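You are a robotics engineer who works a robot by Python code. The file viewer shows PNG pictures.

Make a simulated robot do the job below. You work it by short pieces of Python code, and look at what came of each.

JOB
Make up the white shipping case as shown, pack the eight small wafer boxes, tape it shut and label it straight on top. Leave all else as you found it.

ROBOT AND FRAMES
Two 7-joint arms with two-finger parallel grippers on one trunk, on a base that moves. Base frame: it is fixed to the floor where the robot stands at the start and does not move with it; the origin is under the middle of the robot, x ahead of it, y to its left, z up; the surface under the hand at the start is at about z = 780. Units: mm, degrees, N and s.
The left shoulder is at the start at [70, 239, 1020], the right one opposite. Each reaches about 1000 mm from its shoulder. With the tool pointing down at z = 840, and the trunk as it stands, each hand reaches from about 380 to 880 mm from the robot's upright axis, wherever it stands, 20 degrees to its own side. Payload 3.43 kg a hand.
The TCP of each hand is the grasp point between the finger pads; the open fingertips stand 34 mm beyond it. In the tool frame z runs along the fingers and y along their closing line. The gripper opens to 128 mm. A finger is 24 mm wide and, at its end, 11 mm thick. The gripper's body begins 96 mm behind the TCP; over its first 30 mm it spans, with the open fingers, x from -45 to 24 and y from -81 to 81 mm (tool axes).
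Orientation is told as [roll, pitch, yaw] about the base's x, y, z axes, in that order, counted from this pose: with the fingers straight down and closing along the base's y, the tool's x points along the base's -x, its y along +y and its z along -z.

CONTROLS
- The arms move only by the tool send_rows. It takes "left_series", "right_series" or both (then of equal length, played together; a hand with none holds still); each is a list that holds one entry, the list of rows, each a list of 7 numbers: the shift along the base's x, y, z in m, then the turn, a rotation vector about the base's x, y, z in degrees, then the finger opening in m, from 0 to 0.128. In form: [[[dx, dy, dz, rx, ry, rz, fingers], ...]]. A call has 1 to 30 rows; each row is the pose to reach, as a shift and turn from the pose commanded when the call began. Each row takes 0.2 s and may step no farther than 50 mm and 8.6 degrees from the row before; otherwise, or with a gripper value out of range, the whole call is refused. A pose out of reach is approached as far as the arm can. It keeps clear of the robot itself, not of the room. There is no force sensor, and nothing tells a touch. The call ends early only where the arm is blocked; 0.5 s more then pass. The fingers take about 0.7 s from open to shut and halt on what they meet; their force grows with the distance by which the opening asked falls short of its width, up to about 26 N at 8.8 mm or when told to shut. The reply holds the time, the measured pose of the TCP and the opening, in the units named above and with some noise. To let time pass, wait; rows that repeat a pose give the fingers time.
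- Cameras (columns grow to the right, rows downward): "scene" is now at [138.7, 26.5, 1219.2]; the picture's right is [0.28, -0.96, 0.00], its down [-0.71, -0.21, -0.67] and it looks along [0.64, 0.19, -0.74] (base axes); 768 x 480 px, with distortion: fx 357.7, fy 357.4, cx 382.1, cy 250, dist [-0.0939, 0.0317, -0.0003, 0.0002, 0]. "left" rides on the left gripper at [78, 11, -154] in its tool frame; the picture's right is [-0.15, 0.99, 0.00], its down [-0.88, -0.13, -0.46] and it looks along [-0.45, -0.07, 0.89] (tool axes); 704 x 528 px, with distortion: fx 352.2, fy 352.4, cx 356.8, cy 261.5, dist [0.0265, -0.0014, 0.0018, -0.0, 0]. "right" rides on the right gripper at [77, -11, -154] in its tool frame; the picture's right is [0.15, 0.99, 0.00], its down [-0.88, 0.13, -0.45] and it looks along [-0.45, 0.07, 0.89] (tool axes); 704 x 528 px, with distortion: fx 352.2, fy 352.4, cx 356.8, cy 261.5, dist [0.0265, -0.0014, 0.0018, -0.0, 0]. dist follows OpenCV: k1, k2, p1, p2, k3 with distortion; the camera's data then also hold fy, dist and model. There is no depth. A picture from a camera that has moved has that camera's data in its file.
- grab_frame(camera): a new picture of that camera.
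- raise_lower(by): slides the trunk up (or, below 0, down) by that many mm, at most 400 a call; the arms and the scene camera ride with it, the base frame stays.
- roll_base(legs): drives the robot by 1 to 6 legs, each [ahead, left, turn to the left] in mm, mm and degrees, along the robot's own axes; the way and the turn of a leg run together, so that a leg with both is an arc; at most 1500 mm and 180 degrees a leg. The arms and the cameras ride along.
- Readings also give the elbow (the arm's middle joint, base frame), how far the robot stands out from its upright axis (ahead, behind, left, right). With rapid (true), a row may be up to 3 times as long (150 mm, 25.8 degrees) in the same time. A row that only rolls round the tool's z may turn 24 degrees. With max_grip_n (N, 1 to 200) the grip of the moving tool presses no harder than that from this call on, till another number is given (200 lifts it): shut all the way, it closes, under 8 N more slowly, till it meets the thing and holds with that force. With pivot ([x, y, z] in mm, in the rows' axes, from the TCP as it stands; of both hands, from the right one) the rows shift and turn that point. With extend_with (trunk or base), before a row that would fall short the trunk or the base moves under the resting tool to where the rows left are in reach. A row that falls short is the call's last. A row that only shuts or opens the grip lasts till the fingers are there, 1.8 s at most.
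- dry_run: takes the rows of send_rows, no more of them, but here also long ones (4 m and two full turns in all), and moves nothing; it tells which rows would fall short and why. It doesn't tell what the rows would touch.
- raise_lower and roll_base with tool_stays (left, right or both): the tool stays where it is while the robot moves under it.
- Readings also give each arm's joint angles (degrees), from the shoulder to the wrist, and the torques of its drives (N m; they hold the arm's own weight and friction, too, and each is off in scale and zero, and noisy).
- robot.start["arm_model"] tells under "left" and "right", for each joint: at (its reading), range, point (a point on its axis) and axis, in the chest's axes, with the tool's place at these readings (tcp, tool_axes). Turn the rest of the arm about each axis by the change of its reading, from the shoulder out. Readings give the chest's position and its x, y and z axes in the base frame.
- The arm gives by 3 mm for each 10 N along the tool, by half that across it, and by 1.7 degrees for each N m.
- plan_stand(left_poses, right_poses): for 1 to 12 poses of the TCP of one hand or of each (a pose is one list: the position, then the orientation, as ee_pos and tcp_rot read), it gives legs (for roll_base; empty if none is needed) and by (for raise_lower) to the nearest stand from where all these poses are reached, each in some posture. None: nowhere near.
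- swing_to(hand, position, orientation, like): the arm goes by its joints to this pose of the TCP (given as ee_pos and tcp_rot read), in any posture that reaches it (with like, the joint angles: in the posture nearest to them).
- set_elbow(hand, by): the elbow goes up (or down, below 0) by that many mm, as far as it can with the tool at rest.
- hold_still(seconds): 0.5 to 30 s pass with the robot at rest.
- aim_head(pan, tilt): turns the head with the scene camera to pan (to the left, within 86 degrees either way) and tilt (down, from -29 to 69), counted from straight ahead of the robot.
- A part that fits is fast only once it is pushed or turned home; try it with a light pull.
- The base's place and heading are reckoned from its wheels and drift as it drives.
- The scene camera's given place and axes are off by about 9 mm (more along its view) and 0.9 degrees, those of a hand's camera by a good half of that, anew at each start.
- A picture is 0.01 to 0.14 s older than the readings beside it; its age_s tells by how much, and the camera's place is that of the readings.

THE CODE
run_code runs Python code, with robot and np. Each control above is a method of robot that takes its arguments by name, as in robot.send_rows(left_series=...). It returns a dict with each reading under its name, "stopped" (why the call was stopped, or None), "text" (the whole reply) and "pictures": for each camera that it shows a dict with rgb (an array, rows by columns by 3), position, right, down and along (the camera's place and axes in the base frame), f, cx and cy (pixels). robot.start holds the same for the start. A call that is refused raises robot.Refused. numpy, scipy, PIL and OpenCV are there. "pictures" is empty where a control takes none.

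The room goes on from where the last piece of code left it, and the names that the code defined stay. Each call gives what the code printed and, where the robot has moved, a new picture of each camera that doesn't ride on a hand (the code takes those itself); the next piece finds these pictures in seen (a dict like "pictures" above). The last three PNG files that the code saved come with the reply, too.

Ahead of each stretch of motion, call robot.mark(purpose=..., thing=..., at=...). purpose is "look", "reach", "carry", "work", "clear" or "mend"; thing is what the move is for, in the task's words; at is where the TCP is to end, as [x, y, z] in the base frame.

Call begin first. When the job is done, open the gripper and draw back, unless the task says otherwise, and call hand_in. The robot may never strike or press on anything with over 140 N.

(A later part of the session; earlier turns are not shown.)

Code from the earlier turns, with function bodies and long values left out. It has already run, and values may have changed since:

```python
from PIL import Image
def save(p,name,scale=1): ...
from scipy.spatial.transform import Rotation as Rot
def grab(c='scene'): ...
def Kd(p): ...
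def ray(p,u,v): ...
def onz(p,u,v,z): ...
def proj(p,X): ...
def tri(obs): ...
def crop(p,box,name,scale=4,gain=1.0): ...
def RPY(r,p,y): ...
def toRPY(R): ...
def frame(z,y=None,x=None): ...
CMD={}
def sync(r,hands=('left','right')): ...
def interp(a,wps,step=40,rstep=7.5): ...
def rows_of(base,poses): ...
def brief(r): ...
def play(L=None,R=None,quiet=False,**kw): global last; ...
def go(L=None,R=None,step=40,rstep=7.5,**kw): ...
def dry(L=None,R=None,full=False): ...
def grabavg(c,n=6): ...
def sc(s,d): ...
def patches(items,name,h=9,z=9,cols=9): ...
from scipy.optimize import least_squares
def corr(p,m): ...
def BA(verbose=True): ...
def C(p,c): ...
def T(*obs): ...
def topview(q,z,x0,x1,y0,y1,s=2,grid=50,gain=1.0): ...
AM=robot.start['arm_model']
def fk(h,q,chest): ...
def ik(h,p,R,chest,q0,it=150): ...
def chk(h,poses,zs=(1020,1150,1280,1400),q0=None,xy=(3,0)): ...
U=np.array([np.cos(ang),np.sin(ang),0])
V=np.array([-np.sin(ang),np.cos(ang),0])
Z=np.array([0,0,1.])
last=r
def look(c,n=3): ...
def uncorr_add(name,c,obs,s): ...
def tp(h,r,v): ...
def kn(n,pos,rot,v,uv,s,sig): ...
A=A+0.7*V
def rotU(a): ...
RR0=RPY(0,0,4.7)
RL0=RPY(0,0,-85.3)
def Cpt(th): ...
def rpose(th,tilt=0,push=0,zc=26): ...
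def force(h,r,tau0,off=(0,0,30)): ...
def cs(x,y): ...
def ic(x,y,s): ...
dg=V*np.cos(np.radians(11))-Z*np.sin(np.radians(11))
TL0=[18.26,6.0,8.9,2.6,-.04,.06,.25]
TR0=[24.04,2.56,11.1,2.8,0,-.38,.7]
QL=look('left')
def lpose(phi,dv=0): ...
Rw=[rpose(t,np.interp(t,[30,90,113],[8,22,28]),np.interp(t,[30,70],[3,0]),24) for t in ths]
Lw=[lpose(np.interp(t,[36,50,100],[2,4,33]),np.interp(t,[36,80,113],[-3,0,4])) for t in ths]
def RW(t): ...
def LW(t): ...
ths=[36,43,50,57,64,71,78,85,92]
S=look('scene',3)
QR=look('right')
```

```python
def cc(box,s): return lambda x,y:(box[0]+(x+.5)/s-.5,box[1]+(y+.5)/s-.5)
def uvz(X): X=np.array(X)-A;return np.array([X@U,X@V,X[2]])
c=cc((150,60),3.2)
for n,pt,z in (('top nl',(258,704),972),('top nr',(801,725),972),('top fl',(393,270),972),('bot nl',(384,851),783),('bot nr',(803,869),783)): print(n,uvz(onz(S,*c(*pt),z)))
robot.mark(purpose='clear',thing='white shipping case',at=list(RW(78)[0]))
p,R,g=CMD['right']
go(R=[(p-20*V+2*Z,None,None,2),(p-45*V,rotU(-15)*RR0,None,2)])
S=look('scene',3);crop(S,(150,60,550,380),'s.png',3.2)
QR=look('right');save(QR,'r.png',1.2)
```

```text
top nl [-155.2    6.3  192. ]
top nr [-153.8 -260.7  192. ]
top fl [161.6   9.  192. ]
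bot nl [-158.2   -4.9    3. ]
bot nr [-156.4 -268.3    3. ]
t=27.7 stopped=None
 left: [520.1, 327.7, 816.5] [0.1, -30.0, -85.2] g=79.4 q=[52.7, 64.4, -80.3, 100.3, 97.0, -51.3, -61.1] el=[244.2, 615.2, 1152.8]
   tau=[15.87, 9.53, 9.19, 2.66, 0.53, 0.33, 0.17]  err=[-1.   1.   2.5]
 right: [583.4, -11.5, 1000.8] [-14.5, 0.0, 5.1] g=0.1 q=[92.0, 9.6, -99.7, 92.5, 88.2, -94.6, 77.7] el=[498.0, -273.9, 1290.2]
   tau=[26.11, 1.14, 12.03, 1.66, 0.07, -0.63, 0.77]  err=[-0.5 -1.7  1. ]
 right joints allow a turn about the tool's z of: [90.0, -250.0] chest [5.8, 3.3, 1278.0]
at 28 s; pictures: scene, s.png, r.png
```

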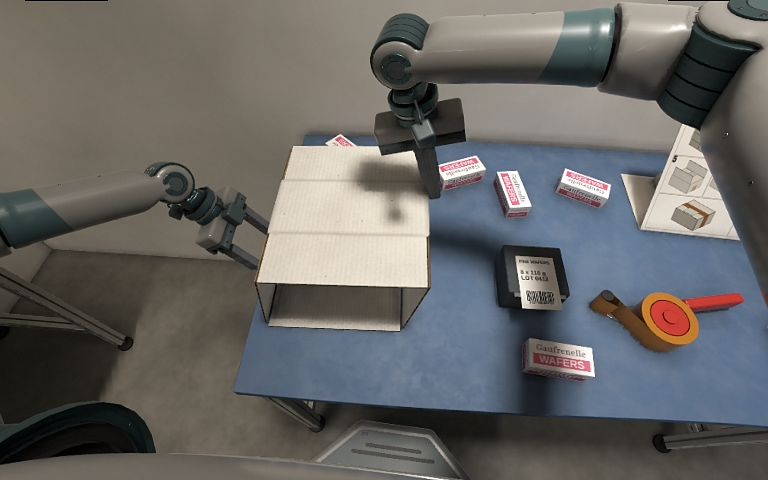

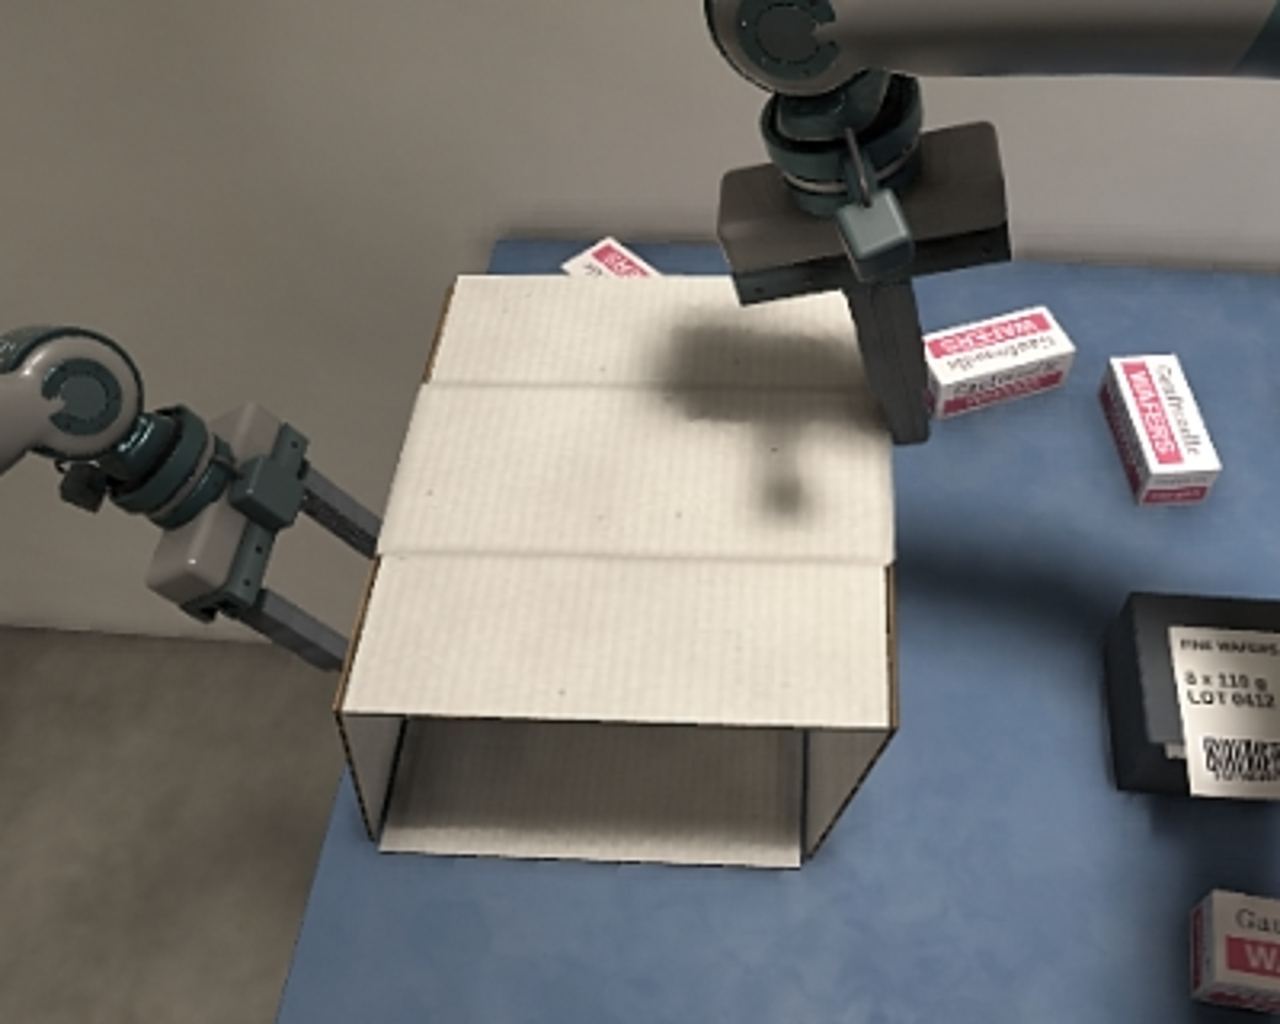

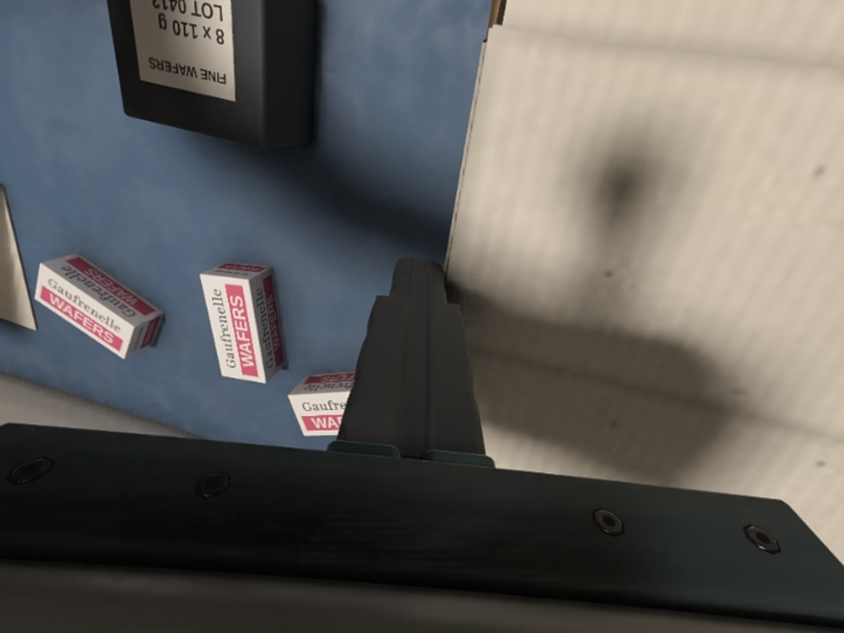

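```python
def RW(t): return rpose(t,np.interp(t,[30,90,113,135],[8,20,25,25]),np.interp(t,[30,70],[3,0]),24)
ths=[86,94,102,110,117,124,130]
Lw=[LW(max(t,92)) for t in ths];Rw=[RW(t) for t in ths]
d=dry(L=Lw,R=Rw)
if 'every row' in d['text']:
    robot.mark(purpose='work',thing='white shipping case: over-bend the corner creases',at=list(RW(130)[0]))
    go(L=Lw,R=Rw)
    print(force('left',last,TL0),force('right',last,TR0))
    S=look('scene',3);crop(S,(120,60,520,380),'s.png',3.2)
```

```text
every row is in reach
t=29.7 stopped=None
 left: [521.2, 339.7, 807.1] [0.0, -62.0, -85.2] g=79.4 q=[35.5, 61.0, -66.3, 78.2, 142.8, -58.8, -109.3] el=[214.4, 598.7, 1097.4]
   tau=[15.27, 14.54, 8.92, 3.68, 1.15, -0.42, 0.21]  err=[1.  1.6 2. ]
 right: [569.5, 150.4, 956.9] [-24.6, -0.2, 4.9] g=0.1 q=[86.7, -18.6, -104.2, 61.1, 87.0, -100.7, 75.0] el=[465.9, -71.7, 1248.9]
   tau=[23.92, -0.84, 9.82, 1.51, -0.03, -0.44, 0.73]  err=[-1.2 -0.9  1.5]
 left joints allow a turn about the tool's z of: [70.0, -290.0] | right joints allow a turn about the tool's z of: [100.0, -240.0] chest [3.6, 3.2, 1279.3]
[-1.9  4.8  7.3] [ 0.1 -0.4 -0.7]
at 30 s; pictures: scene, s.png
```

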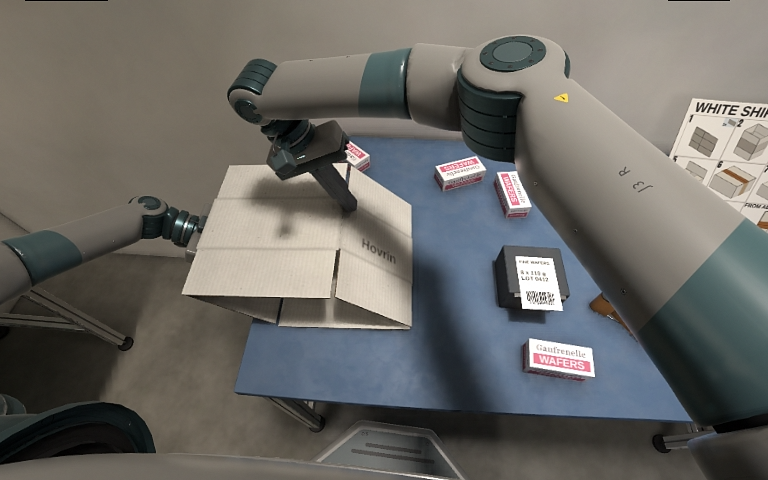

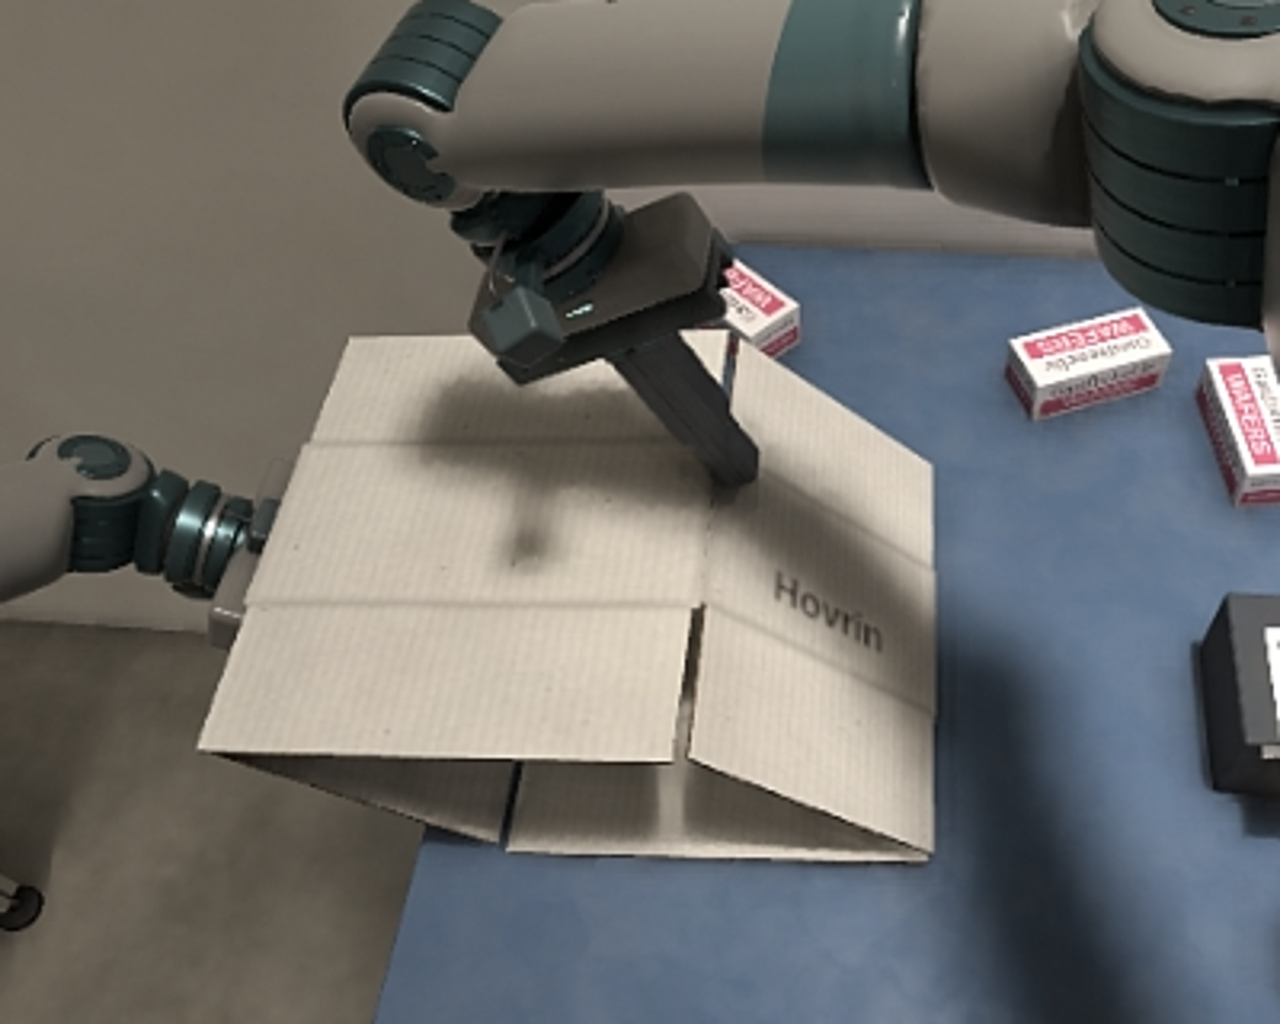

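```python
robot.mark(purpose='clear',thing='white shipping case',at=list(RW(76)[0]))
go(R=[(RW(t)[0]+Z*2,RW(t)[1],0) for t in (124,117,110,102,94,86,79)])
S=look('scene',3);crop(S,(150,60,550,380),'s.png',3.2)
QR=look('right');save(QR,'r.png',1.2)
```

```text
t=31.8 stopped=None
 left: [520.1, 339.4, 807.7] [0.0, -61.9, -85.5] g=79.4 q=[35.7, 61.1, -66.2, 78.3, 142.8, -59.0, -109.1] el=[218.1, 599.9, 1094.2]
   tau=[14.25, 14.88, 8.54, 2.29, 0.88, -0.4, 0.19]  err=[-0.1  1.3  2.6]
 right: [584.7, -10.9, 1006.6] [-17.4, -0.4, 4.9] g=0.1 q=[92.7, 8.1, -100.3, 91.3, 88.3, -96.8, 78.0] el=[498.9, -269.0, 1289.6]
   tau=[19.01, -1.0, 7.63, 1.22, 0.51, 0.61, 0.77]  err=[ 0.8 -1.   8.4]
 right joints allow a turn about the tool's z of: [90.0, -250.0] chest [5.3, 2.2, 1276.5]
at 32 s; pictures: scene, s.png, r.png
```

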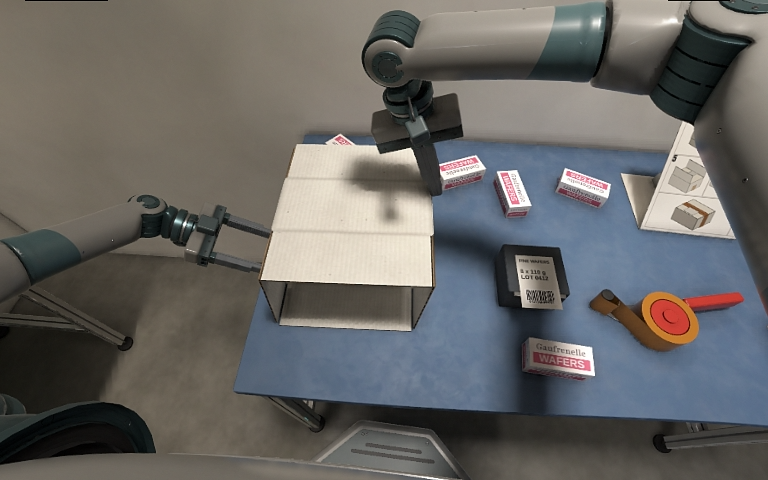

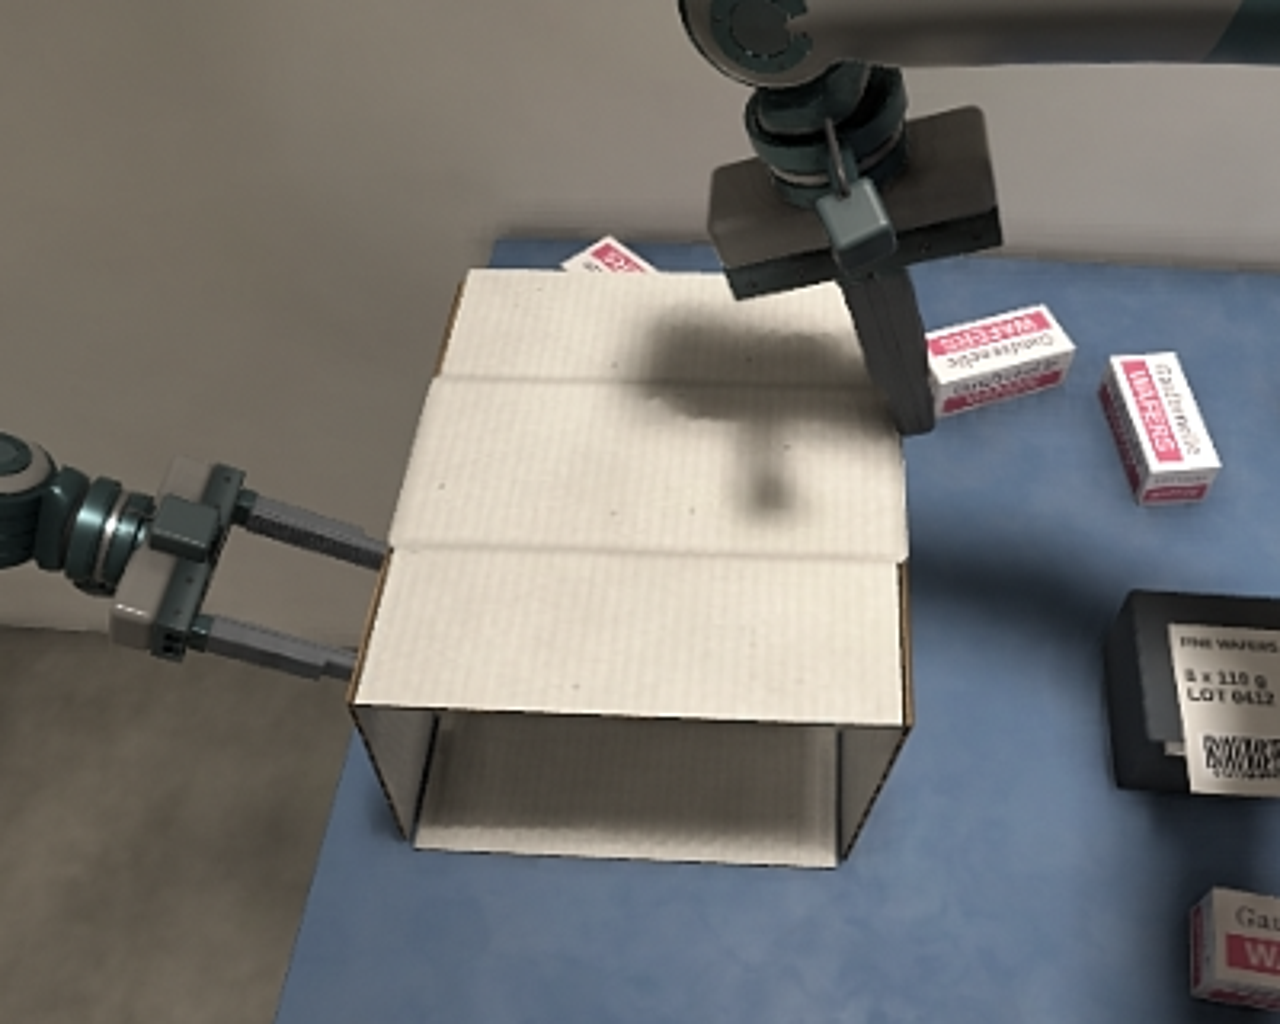

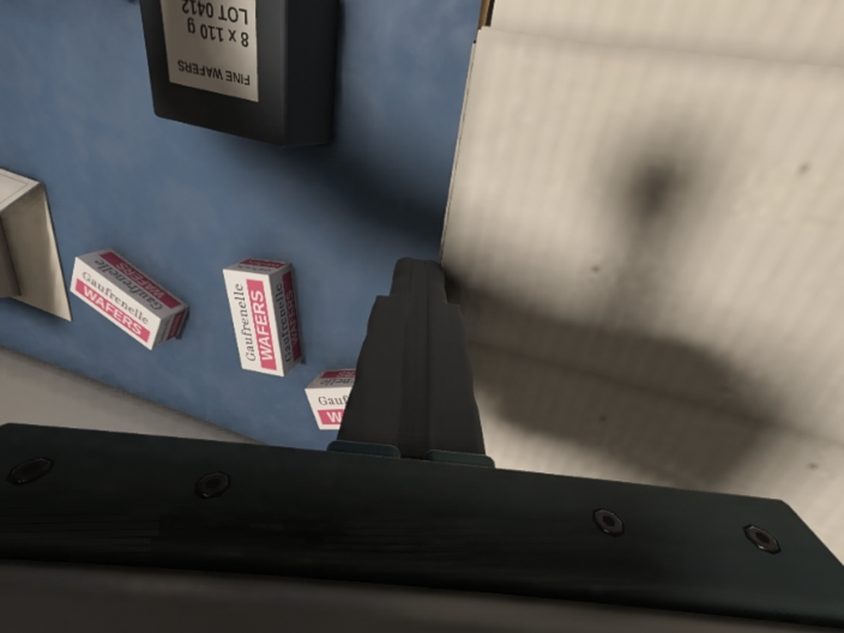

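```python
p,R,g=CMD['right']
go(R=[(p+10*Z,None,None,2),(p+14*Z-30*V,None,None,3)])
S=look('scene',3);crop(S,(150,60,550,380),'s.png',3.2)
QR=look('right');save(QR,'r.png',1.2)
```

```text
t=33.4 stopped=None
 left: [520.4, 339.5, 807.6] [-0.1, -62.0, -85.2] g=79.4 q=[35.6, 61.3, -66.2, 78.5, 142.8, -58.9, -109.0] el=[212.7, 600.6, 1094.3]
   tau=[14.41, 14.93, 8.34, 2.39, 0.85, -0.32, 0.2]  err=[0.2 1.4 2.5]
 right: [585.6, -41.7, 1013.0] [-17.5, -0.1, 4.7] g=0.1 q=[93.3, 12.1, -99.9, 94.4, 88.4, -97.4, 77.2] el=[494.1, -295.9, 1297.1]
   tau=[26.03, -0.13, 10.84, 0.94, 0.07, -0.79, 0.64]  err=[-0.8 -1.9  0.8]
 right joints allow a turn about the tool's z of: [90.0, -240.0] chest [5.6, 3.4, 1275.3]
at 34 s; pictures: scene, s.png, r.png
```

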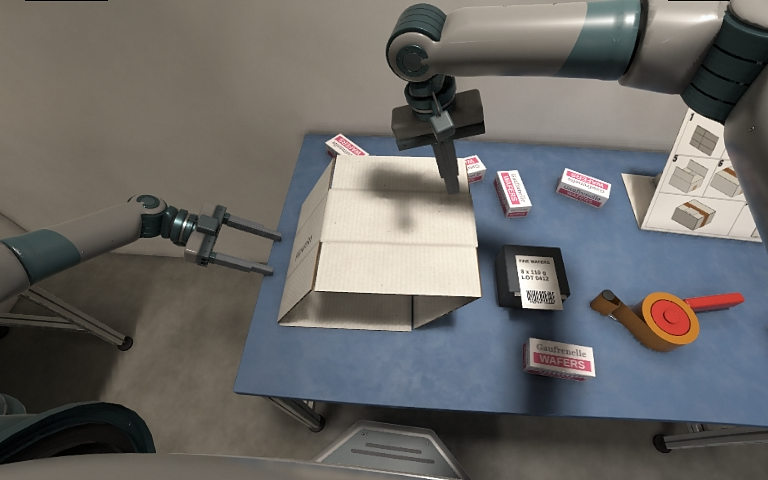

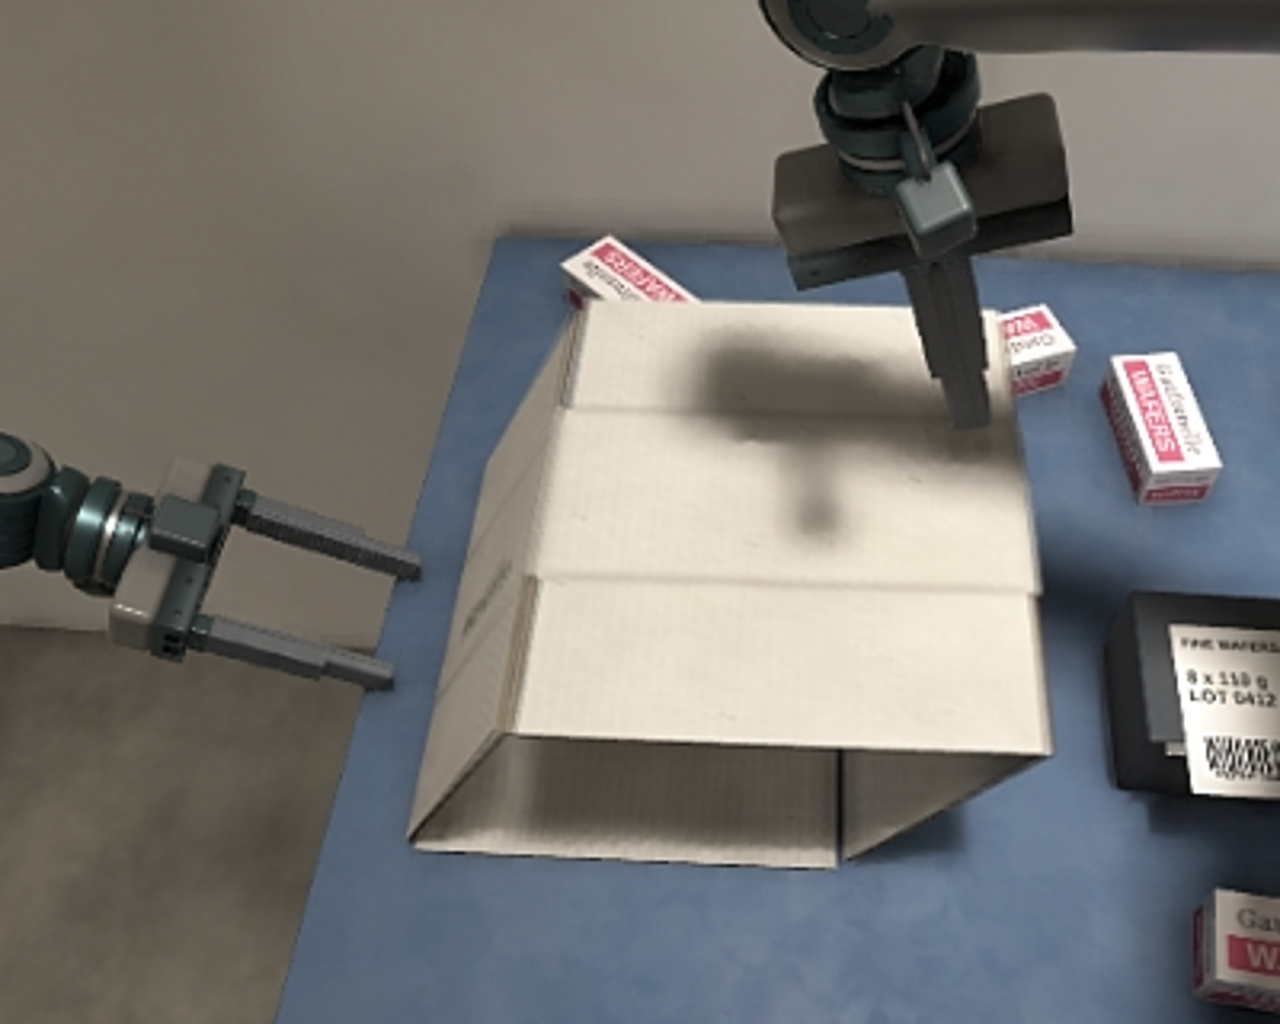

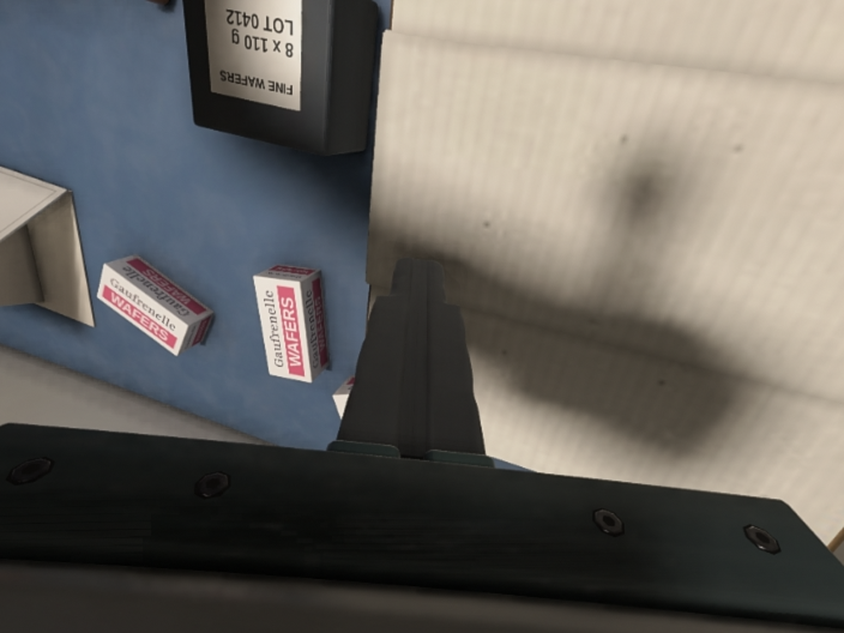

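```python
import time
time.sleep(1.5)
S=look('scene',3);crop(S,(250,130,510,350),'s.png',5)
QL=look('left');Image.fromarray(QL['rgb'][::-1,::-1]).resize((1056,792),Image.LANCZOS).save('l.png')
QR=look('right');save(QR,'r.png',1.2)
print(robot.grab_frame(camera='scene').keys())
```

```text
dict_keys(['stopped', 'text', 'taken', 'pictures'])
at 34 s; pictures: s.png, l.png, r.png
```

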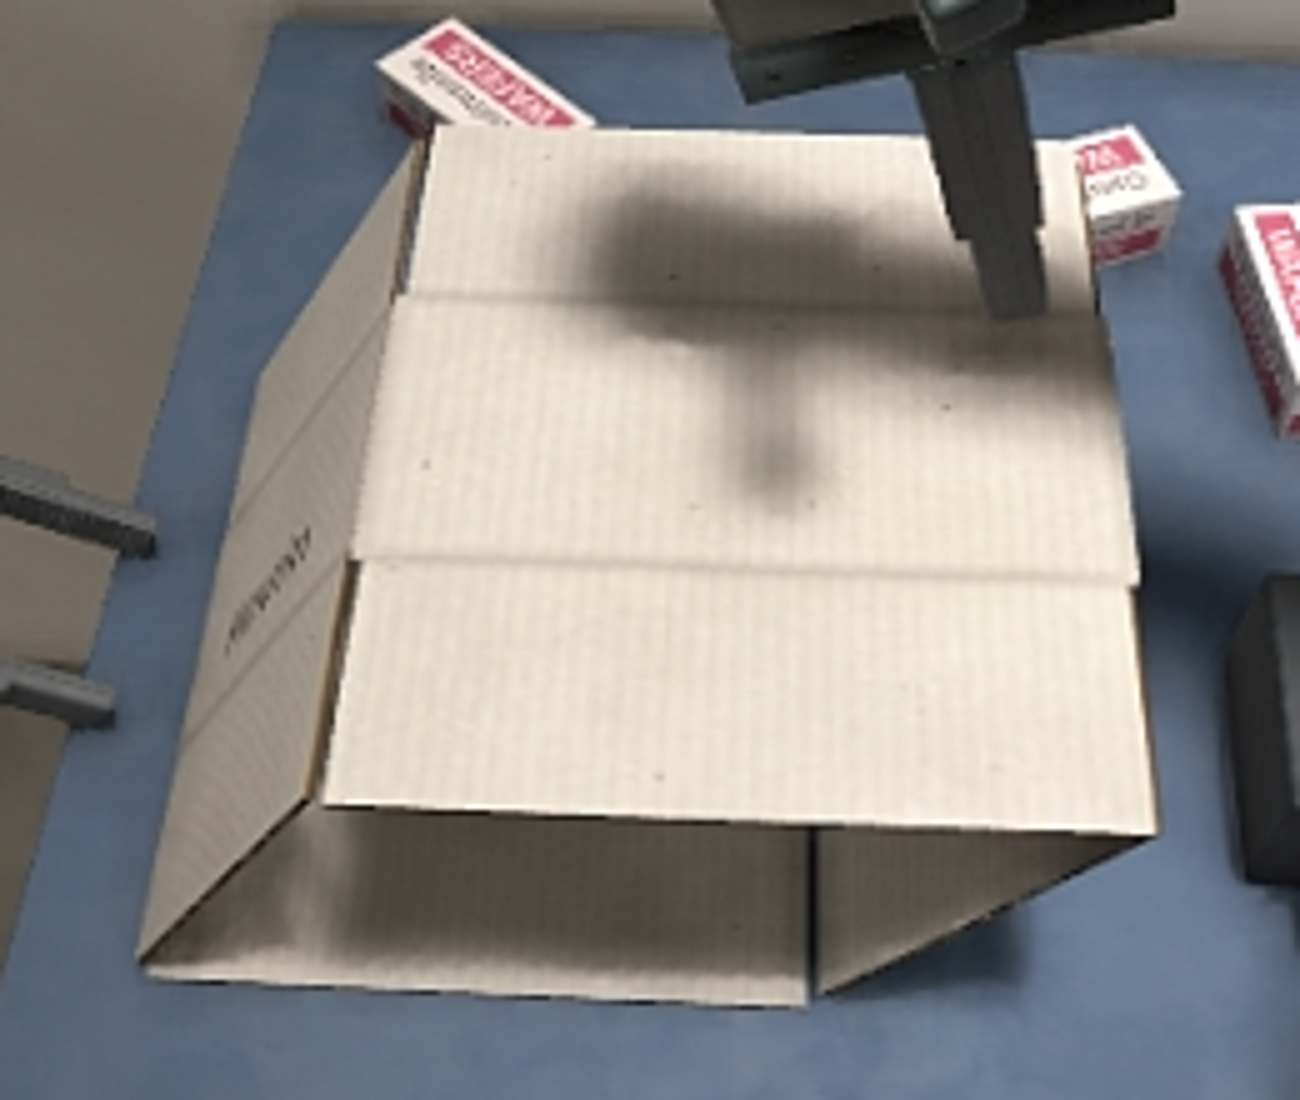

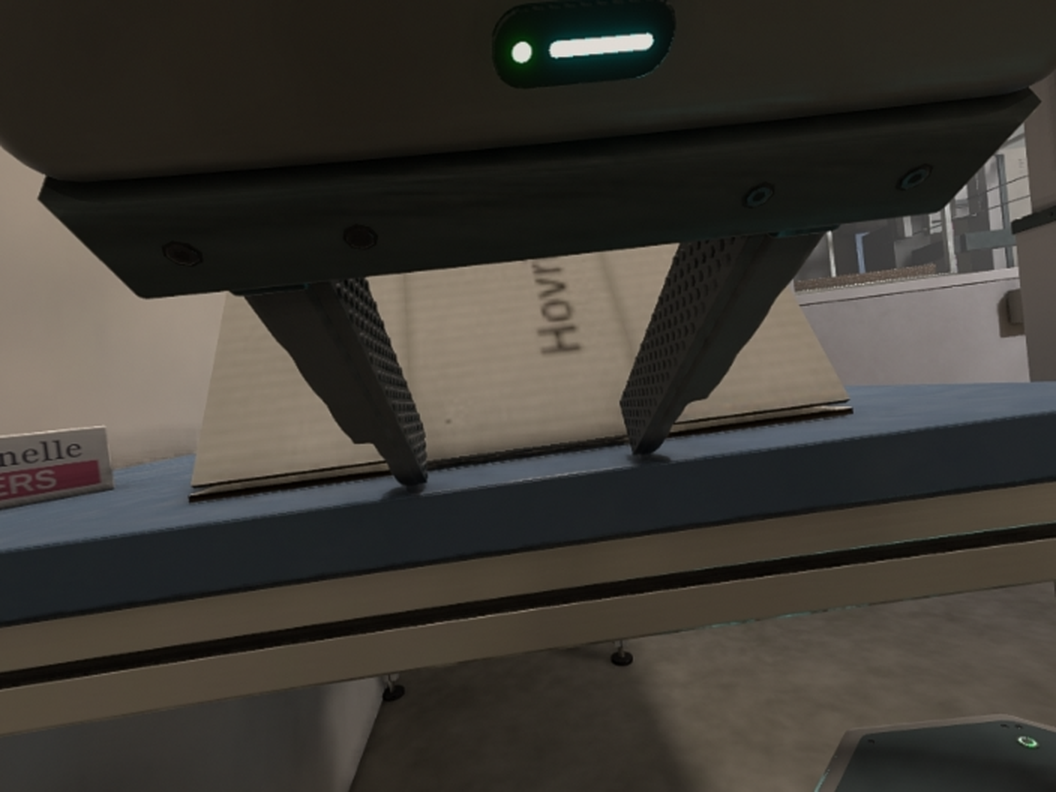

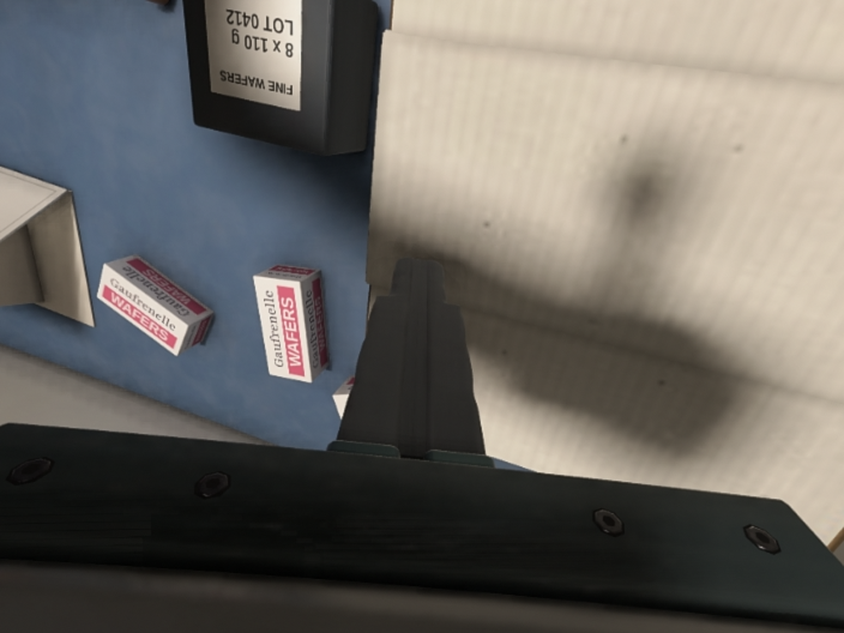

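```python
c=cc((250,130),5)
def onplane(p,u,v,P,n):
    o,w=ray(p,u,v);return o+w*((np.array(P)-o)@n)/(w@n)
def uvz(X): X=np.array(X);return np.array([(X-A)@U,(X-A)@V,X[2]])
print('st_nr',uvz(tri([(S,*c(1139,584)),(QR,*ic(384,30,1.2))])[0]))
print('st_fr',uvz(tri([(S,*c(1106,316)),(QR,*ic(365,284,1.2))])[0]))
for n,pt in (('bot nl',(146,972)),('bot nr',(808,1003)),('short r bot',(822,992))): print(n,uvz(onz(S,*c(*pt),783)))
for n,pt,uu in (('top nl',(324,803),-157),('top nr',(1156,834),-157),('short l top',(305,792),-154),('short l bot',(138,959),-154),('top fl',(437,125),157)): print(n,uvz(onplane(S,*c(*pt),A+uu*U,U)))
```

```text
st_nr [ -59.  -393.8  946.4]
st_fr [  65.1 -393.5  945.9]
bot nl [-154.5  -23.7  783. ]
bot nr [-154.1 -289.1  783. ]
short r bot [-149.3 -294.6  783. ]
top nl [-157.  -125.8  950.1]
top nr [-157.  -388.1  951.5]
short l top [-154.  -119.4  951.3]
short l bot [-154.   -23.7  795.8]
top fl [ 157.  -123.9  948.2]
at 34 s; pictures: none, as the robot has not moved
```

```python
def rotV(a): return Rot.from_rotvec(V*np.radians(a))
def pinch(side,th,beta,s=110,u=-128,A0=None):
    A0=A-21.5*V+2.5*Z if A0 is None else A0
    w=-V*np.cos(np.radians(th))+Z*np.sin(np.radians(th))
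    b=np.radians(beta)
    R=frame(np.cos(b)*U-np.sin(b)*w,x=-w*np.cos(b)-U*np.sin(b))
    return A0-(0 if side=='left' else 271)*V+s*w+u*U,R
def stand(pose,a,ctr):
    c0=A-157*V+97.5*Z
    return ctr+rotV(a).apply(pose[0]-c0),rotV(a)*pose[1]
for beta in (10,20,30):
  for h in ('left','right'):
    q0=[74,59,-77,125,82,-94,65] if h=='left' else [60,30,-60,120,60,-90,60]
    c1=np.array([490,125,780+157.]);c0=A-157*V+97.5*Z
    ps=[pinch(h,58,beta,u=-195),pinch(h,58,beta),pinch(h,90,beta),stand(pinch(h,90,beta),45,np.array([500,130,990.])),stand(pinch(h,90,beta),90,c1)]
    print(beta);chk(h,ps,zs=(1280,1380,1450),q0=last[h+'_joint angles'])
```

```text
10
left 1280 ['12', '14', '8', 'X306', 'X1409'] [ 140.   21.   -2.  144.  164.  115. -172.] [ 300.  387. 1611.]
left 1380 ['X23', '0', '22', 'X147', 'X645'] [  48.    4.   12.  144.  164.  115. -172.] [ 411.  277. 1123.]
left 1450 ['X56', 'X42', '9', 'X125', 'X325'] [  28.   -1.    9.  121.  164.  115. -172.] [ 301.  237. 1089.]
10
right 1280 ['15', '18', '20', 'X201', 'X523'] [  52.  -23.   14.  109. -108. -115.  -61.] [ 402.  -80. 1062.]
right 1380 ['33', '35', '36', 'X16', 'X433'] [  37.  -23.    9.  108.  -79. -115.  -43.] [ 334.  -78. 1083.]
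right 1450 ['31', '32', '40', '7', 'X286'] [  27.  -23.    5.  101.  -52. -115.  -23.] [ 281.  -75. 1115.]
20
left 1280 ['7', '9', '2', 'X489', 'X416'] [ 123.  -16.  147.   73.  164. -110.  -25.] [ 430.  133. 1489.]
left 1380 ['25', '27', '19', 'X215', 'X867'] [  65.    8.   11.  144.  164.  115. -172.] [ 467.  307. 1234.]
left 1450 ['35', '40', '32', 'X127', 'X384'] [  33.   -0.   10.  114.  164.  115. -172.] [ 333.  241. 1112.]
20
right 1280 ['9', '12', '15', 'X335', 'X536'] [  56.  -23.   23.  104. -117. -115.  -66.] [ 417.  -85. 1082.]
right 1380 ['26', '29', '30', 'X114', 'X490'] [  43.  -23.   20.  103.  -93. -115.  -50.] [ 363.  -83. 1110.]
right 1450 ['36', '41', '41', 'X3', 'X392'] [  34.  -23.   16.   97.  -70. -115.  -34.] [ 320.  -82. 1140.]
30
left 1280 ['4', '7', 'X28', 'X819', 'X385'] [139.  -5. 147. 106. 164. -70.  -4.] [ 370.  217. 1587.]
left 1380 ['20', '23', '14', 'X340', 'X1282'] [ 103.   16.    5.  144.  164.  115. -172.] [ 461.  359. 1510.]
left 1450 ['33', '35', '26', 'X212', 'X424'] [  38.   -0.   11.  106.  164.  115. -172.] [ 360.  244. 1135.]
30
right 1280 ['3', '7', '11', 'X433', 'X535'] [  59.  -23.   33.  101. -124. -115.  -68.] [ 427.  -89. 1097.]
right 1380 ['20', '23', '25', 'X238', 'X516'] [  48.  -23.   30.   99. -104. -115.  -54.] [ 385.  -88. 1133.]
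right 1450 ['33', '36', '37', 'X94', 'X454'] [  41.  -23.   29.   93.  -85. -115.  -41.] [ 353.  -88. 1166.]
at 34 s; pictures: none, as the robot has not moved
```

```python
_AX={h:np.array([np.array(a)/np.linalg.norm(a) for a in AM[h]['axis']]) for h in AM};_PT={h:np.array(AM[h]['point']) for h in AM}
_K={h:[np.array([[0,-a[2],a[1]],[a[2],0,-a[0]],[-a[1],a[0],0]]) for a in _AX[h]] for h in AM};_K2={h:[k@k for k in _K[h]] for h in AM}
I3=np.eye(3)
def fk(h,q,chest):
    m=AM[h];R=I3;t=np.array(chest,float);pts=np.empty((7,3));axs=np.empty((7,3))
    for i in range(7):
        p=_PT[h][i];pts[i]=R@p+t;axs[i]=R@_AX[h][i]
        a=np.radians(q[i]-m['at'][i]);Ri=I3+np.sin(a)*_K[h][i]+(1-np.cos(a))*_K2[h][i]
        t=t+R@(p-Ri@p);R=R@Ri
    return R@np.array(m['tcp'])+t,R@np.array(m['tool_axes']).T,pts,axs
def ik(h,p,R,chest,q0,it=None):
    rg=np.array(AM[h]['range']);mid=rg.mean(1);half=(rg[:,1]-rg[:,0])/2;Rt=R.as_matrix()
    def f(q):
        P,Rm,pts,ax=fk(h,q,chest)
        mg=half-np.abs(q-mid)
        return np.r_[(P-p),200*(Rm-Rt).ravel(),np.exp(-mg/12)*1.5,(q-q0)*0.002]
    s=least_squares(f,np.clip(q0,rg[:,0]+.5,rg[:,1]-.5),bounds=(rg[:,0],rg[:,1]),max_nfev=60,x_scale=30)
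    q=s.x;P,Rm,pts,ax=fk(h,q,chest)
    err=np.linalg.norm(P-p)+3*np.degrees((R*Rot.from_matrix(Rm).inv()).magnitude())
    return q,err,np.min(half-np.abs(q-mid)),pts[3]
def chk(h,poses,zs=None,q0=None,xy=None,allq=False):
    zs=zs or [last['chest position'][2]];xy=xy if xy is not None else last['chest position'][:2]
    for z in zs:
        q=np.array(q0 if q0 is not None else last[h+'_joint angles'],float);out=[]
        for ps in poses:
            q,e,m,el=ik(h,np.array(ps[0],float),ps[1],np.array([xy[0],xy[1],z],float),q);out.append(f'{m:.0f}' if e<2 else f'X{e:.0f}')
            if allq: print('   ',np.round(ps[0]),np.round(q),np.round(el),out[-1])
        print(h,z,out,np.round(q),np.round(el))
for xy in ((3,0),(-100,50)):
 for beta in (15,30):
  for h in ('left','right'):
    c1=np.array([490,125,780+157.])
    ps=[pinch(h,58,beta,u=-195),pinch(h,58,beta),pinch(h,90,beta),stand(pinch(h,90,beta),30,np.array([510,130,980.])),stand(pinch(h,90,beta),60,np.array([500,130,980.])),stand(pinch(h,90,beta),90,c1)]
    print(xy,beta);chk(h,ps,zs=(1280,1420),q0=[60,50,-70,120,70,-80,50],xy=xy)
```

```text
(3, 0) 15
left 1280 ['9', '11', '5', 'X146', '0', '31'] [ 107.   48. -112.  112.  111.  -84.   63.] [ 366.  538. 1362.]
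left 1420 ['33', '37', '30', 'X60', '2', '35'] [  86.   48. -105.  109.   95.  -80.   64.] [ 377.  537. 1391.]
(3, 0) 15
right 1280 ['12', '15', '17', 'X28', 'X163', 'X258'] [  23.  -23.  -16.  108.  -18. -115.    7.] [252. -65. 934.]
right 1420 ['37', '39', '40', '6', 'X68', 'X163'] [  21.  -23.  -11.   95.  -18. -115.    6.] [ 241.  -67. 1067.]
(3, 0) 30
left 1280 ['4', '7', 'X16', 'X94', '11', '25'] [ 107.   43. -117.  101.  125.  -90.   54.] [ 391.  510. 1364.]
left 1420 ['27', '30', '21', 'X52', '12', '30'] [  88.   43. -111.   96.  112.  -85.   53.] [ 405.  505. 1399.]
(3, 0) 30
right 1280 ['3', '7', '11', 'X77', 'X225', '25'] [ 100.   11. -108.   84.  129.  -90.   62.] [ 490. -296. 1345.]
right 1420 ['27', '30', '32', '4', 'X131', 'X123'] [  74.  -23.  144.    2. -141. -115.   18.] [ 448.  -91. 1284.]
(-100, 50) 15
left 1280 ['16', '21', '13', 'X39', '18', '30'] [ 105.   34. -112.   90.  115.  -85.   55.] [ 327.  506. 1365.]
left 1420 ['33', '43', '36', '4', 'X55', 'X77'] [  58.  -23.   52.   69.  -62. -115.  -30.] [ 321.  145. 1225.]
(-100, 50) 15
right 1280 ['15', '21', '21', '0', 'X141', 'X117'] [  90.  -18.  147.    2. -144. -115.   12.] [ 380.  -78. 1255.]
right 1420 ['39', '45', '43', '13', 'X51', 'X91'] [  61.  -23.   24.   38.  -33. -115.   -0.] [ 330.  -35. 1252.]
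(-100, 50) 30
left 1280 ['13', '18', '7', '1', '30', '22'] [ 104.   28. -119.   76.  130.  -93.   44.] [ 350.  463. 1364.]
left 1420 ['27', '37', '28', '7', '31', '27'] [  89.   27. -114.   71.  119.  -88.   42.] [ 361.  457. 1400.]
(-100, 50) 30
right 1280 ['9', '16', '16', '11', '36', '19'] [ 102.    7. -119.   61.  134.  -96.   40.] [ 389. -216. 1354.]
right 1420 ['31', '37', '36', '17', '30', '24'] [  87.    6. -115.   55.  123.  -91.   38.] [ 394. -207. 1388.]
at 34 s; pictures: none, as the robot has not moved
```

```python
c0=A-157*V+97.5*Z;print(c0)
for beta in (15,22):
  for h in ('left','right'):
    c1=np.array([570,110,780+157.]);P=pinch(h,90,beta)
    ps=[pinch(h,58,beta,u=-195),pinch(h,58,beta),P,stand(P,15,np.array([580,125,935.])),stand(P,30,np.array([600,115,965.])),stand(P,45,np.array([605,110,978.])),stand(P,60,np.array([600,110,978.])),stand(P,75,np.array([585,110,968.])),stand(P,90,c1)]
    print(beta);chk(h,ps,zs=(1380,1450),q0=[60,50,-80,120,70,-80,50])
```

```text
[531.4 140.7 877.5]
15
left 1380 ['27', '29', '22', '3', 'X10', '5', '17', '32', '34'] [  93.   40. -109.   95.  104.  -81.   56.] [ 420.  493. 1391.]
left 1450 ['32', '42', '36', '14', '6', '9', '20', '34', '36'] [  84.   39. -106.   91.   98.  -79.   55.] [ 421.  488. 1407.]
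15
right 1380 ['29', '32', '33', '15', '11', 'X9', 'X77', 'X133', 'X124'] [  74.  -23.   26.   15.  -29. -115.   11.] [ 464.  -83. 1299.]
right 1450 ['37', '39', '39', '24', '18', '5', 'X30', 'X85', 'X84'] [  49.  -23.    6.   51.  -19. -115.    6.] [ 392.  -73. 1216.]
22
left 1380 ['24', '26', '18', '1', '0', '9', '22', '35', '31'] [  94.   37. -112.   88.  112.  -84.   51.] [ 432.  476. 1394.]
left 1450 ['30', '39', '31', '12', '7', '13', '25', '37', '33'] [  85.   36. -109.   84.  106.  -82.   49.] [ 434.  469. 1412.]
22
right 1380 ['24', '27', '29', '14', '7', 'X38', 'X106', 'X162', 'X98'] [  80.  -19.  -84.    2.   86. -112.   17.] [ 461.  -69. 1314.]
right 1450 ['37', '40', '40', '23', '17', '0', 'X59', 'X112', 'X83'] [  63.  -23.   22.   24.  -27. -115.    8.] [ 442.  -81. 1299.]
at 34 s; pictures: none, as the robot has not moved
```

```python
BETA=20
def pn(h,th,u=-120,g=40): 
    p,R=pinch(h,th,BETA,s=100,u=-120)
    return (p+R.apply([0,0,1])*(u+120)/np.cos(np.radians(BETA)),R,g)
robot.mark(purpose='reach',thing='short bottom flaps of the white shipping case',at=list(pn('left',58)[0]))
r=robot.raise_lower(by=150);last=r;sync(r);brief(r)
def slerp(Ra,Rb,s): return Rot.from_rotvec((Rb*Ra.inv()).as_rotvec()*s)*Ra
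pl,pr=pn('left',58,-205),pn('right',58,-205)
Lw=[((400,350,950),slerp(CMD['left'][1],pl[1],.55),60),pl]
Rw=[((390,-90,1060),slerp(CMD['right'][1],pr[1],.5),30),pr]
c1=np.array([570,110,780+157.])
path=[(15,(580,125,935)),(30,(600,115,965)),(45,(605,110,978)),(60,(600,110,978)),(75,(585,110,968)),(90,c1)]
def full(h): return [pn(h,58),pn(h,75),pn(h,90)]+[stand(pn(h,90),a,np.array(c,float))+(0,) for a,c in path]
print(pl[0],pr[0])
_=dry(L=Lw+full('left'),R=Rw+full('right'))
```

```text
t=36.7 stopped=None
 left: [521.9, 339.1, 956.3] [-0.1, -62.0, -85.2] g=79.4 q=[34.5, 60.8, -64.7, 78.0, 141.9, -59.4, -108.8] el=[216.1, 600.5, 1243.0]
   tau=[15.1, 15.86, 8.33, 2.76, 0.83, -0.2, 0.26]  err=[0. 0. 0.]
 right: [587.0, -40.9, 1162.3] [-17.5, -0.1, 4.7] g=0.1 q=[93.4, 12.0, -100.5, 94.3, 88.4, -96.8, 77.3] el=[494.6, -298.0, 1447.6]
   tau=[25.76, 0.37, 12.18, 1.3, 0.13, -0.84, 0.66]  err=[0. 0. 0.]
  chest [6.0, 1.5, 1428.9]
[321.7 189.8 893.5] [343.9 -80.3 893.5]
left hand would fall short: row 7, 8, 9, 10, 11 (row 7: joint 5 at its end (1 is at the shoulder); short by 50.0 mm and 11.0 degrees; another posture of the arm reaches the last pose; with extend_with the robot looks for a place from which the rows are in reach)
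right hand would fall short: row 1, 2 (row 1: joint 4 at its end (1 is at the shoulder); short by 31.0 mm and 6.0 degrees; another posture of the arm reaches the last pose; with extend_with the robot looks for a place from which the rows are in reach)
at 37 s; pictures: scene
```

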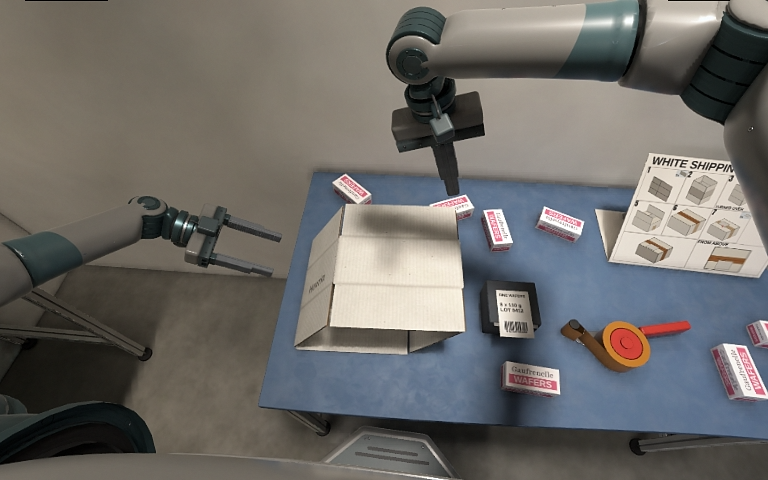

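```python
def jpath(h,target,q1guess,n=8,show=True):
    ch=np.array(last['chest position']);qa=np.array(last[h+'_joint angles'])
    qb,e,m,el=ik(h,np.array(target[0],float),target[1],ch,np.array(q1guess,float))
    if show: print(h,'target q',np.round(qb),'err',round(e,1),'margin',round(m),'elbow',np.round(el))
    Pa,Ra,_,_=fk(h,qa,ch);Pb,Rb,_,_=fk(h,qb,ch);out=[]
    for i in range(1,n):
        s=i/n;P,Rm,_,_=fk(h,qa+(qb-qa)*s,ch)
        P=P+(1-s)*(CMD[h][0]-Pa)+s*(target[0]-Pb)
        out.append((P,Rot.from_matrix(Rm),CMD[h][2]+(target[2]-CMD[h][2])*s))
        if show: print('  ',np.round(P),'z',np.round(Rm[:,2],2),'x',np.round(Rm[:,0],2))
    return out+[target]
np.set_printoptions(precision=2,suppress=True)
Lw=jpath('left',pl,[20,50,-40,130,40,-60,60],6)
Rw=jpath('right',pr,[20,50,-40,130,40,-60,60],6)
_=dry(L=Lw+full('left'),R=Rw+full('right'))
```

```text
left target q [-19.  29. -59. 113. -78. -77.  64.] err 0.0 margin 31 elbow [ -39.  420. 1056.]
   [398. 320. 822.] z [-0.25 -0.61 -0.75] x [-0.18  0.79 -0.59]
   [320. 329. 732.] z [-0.31 -0.23 -0.92] x [-0.18  0.97 -0.18]
   [298. 327. 687.] z [-0.09  0.08 -0.99] x [-0.27  0.96  0.1 ]
   [311. 294. 697.] z [ 0.29  0.23 -0.93] x [-0.49  0.87  0.06]
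   [328. 240. 768.] z [ 0.68  0.26 -0.69] x [-0.6   0.73 -0.32]
right target q [-15.  31. -61. 113. -76. -49. 123.] err 0.0 margin 31 elbow [  -9. -436. 1056.]
   [ 605.  -14. 1047.] z [ 0.23 -0.1  -0.97] x [-0.97 -0.   -0.23]
   [599.   4. 961.] z [ 0.43  0.07 -0.9 ] x [-0.9   0.15 -0.41]
   [571.   1. 906.] z [ 0.61  0.18 -0.77] x [-0.78  0.33 -0.54]
   [518. -22. 878.] z [ 0.77  0.21 -0.61] x [-0.63  0.46 -0.63]
   [442. -55. 875.] z [ 0.87  0.21 -0.44] x [-0.48  0.51 -0.71]
every row is in reach
at 37 s; pictures: scene
```

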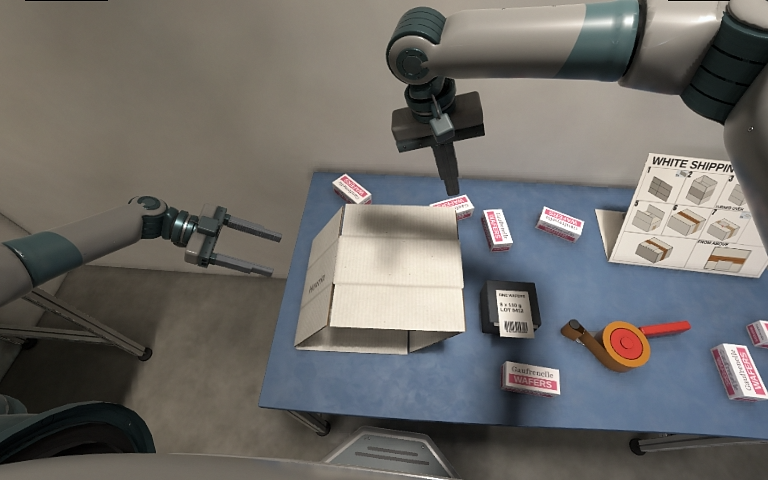

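```python
Lw2=[(np.array(p,float),w[1],w[2]) for p,w in zip([(450,335,930),(385,325,900),(340,305,880),(315,275,875),(305,235,880)],Lw)]+[pl]
Rr0=CMD['right'][1]
Rw2=[((480,-70,1070),slerp(Rr0,RPY(0,0,0),.7),10),((390,-100,1000),RPY(5,-5,0),20),((335,-105,930),slerp(RPY(5,-5,0),pr[1],.3),30),((325,-95,895),slerp(RPY(5,-5,0),pr[1],.65),40),pr]
_=dry(L=Lw2+full('left'),R=Rw2+full('right'))
```

```text
Traceback (most recent call last):
  File "code32", line 4, in <module>
    _=dry(L=Lw2+full('left'),R=Rw2+full('right'))
  File "code5", line 67, in dry
    r=robot.dry_run(**args)
Refused: give rows for one hand, or as many for the one as for the other
at 37 s; pictures: none, as the robot has not moved
```

```python
Rw2=[((535,-55,1115),slerp(Rr0,RPY(0,0,0),.4),5)]+Rw2
_=dry(L=Lw2+full('left'),R=Rw2+full('right'))
```

```text
every row is in reach
at 37 s; pictures: scene
```

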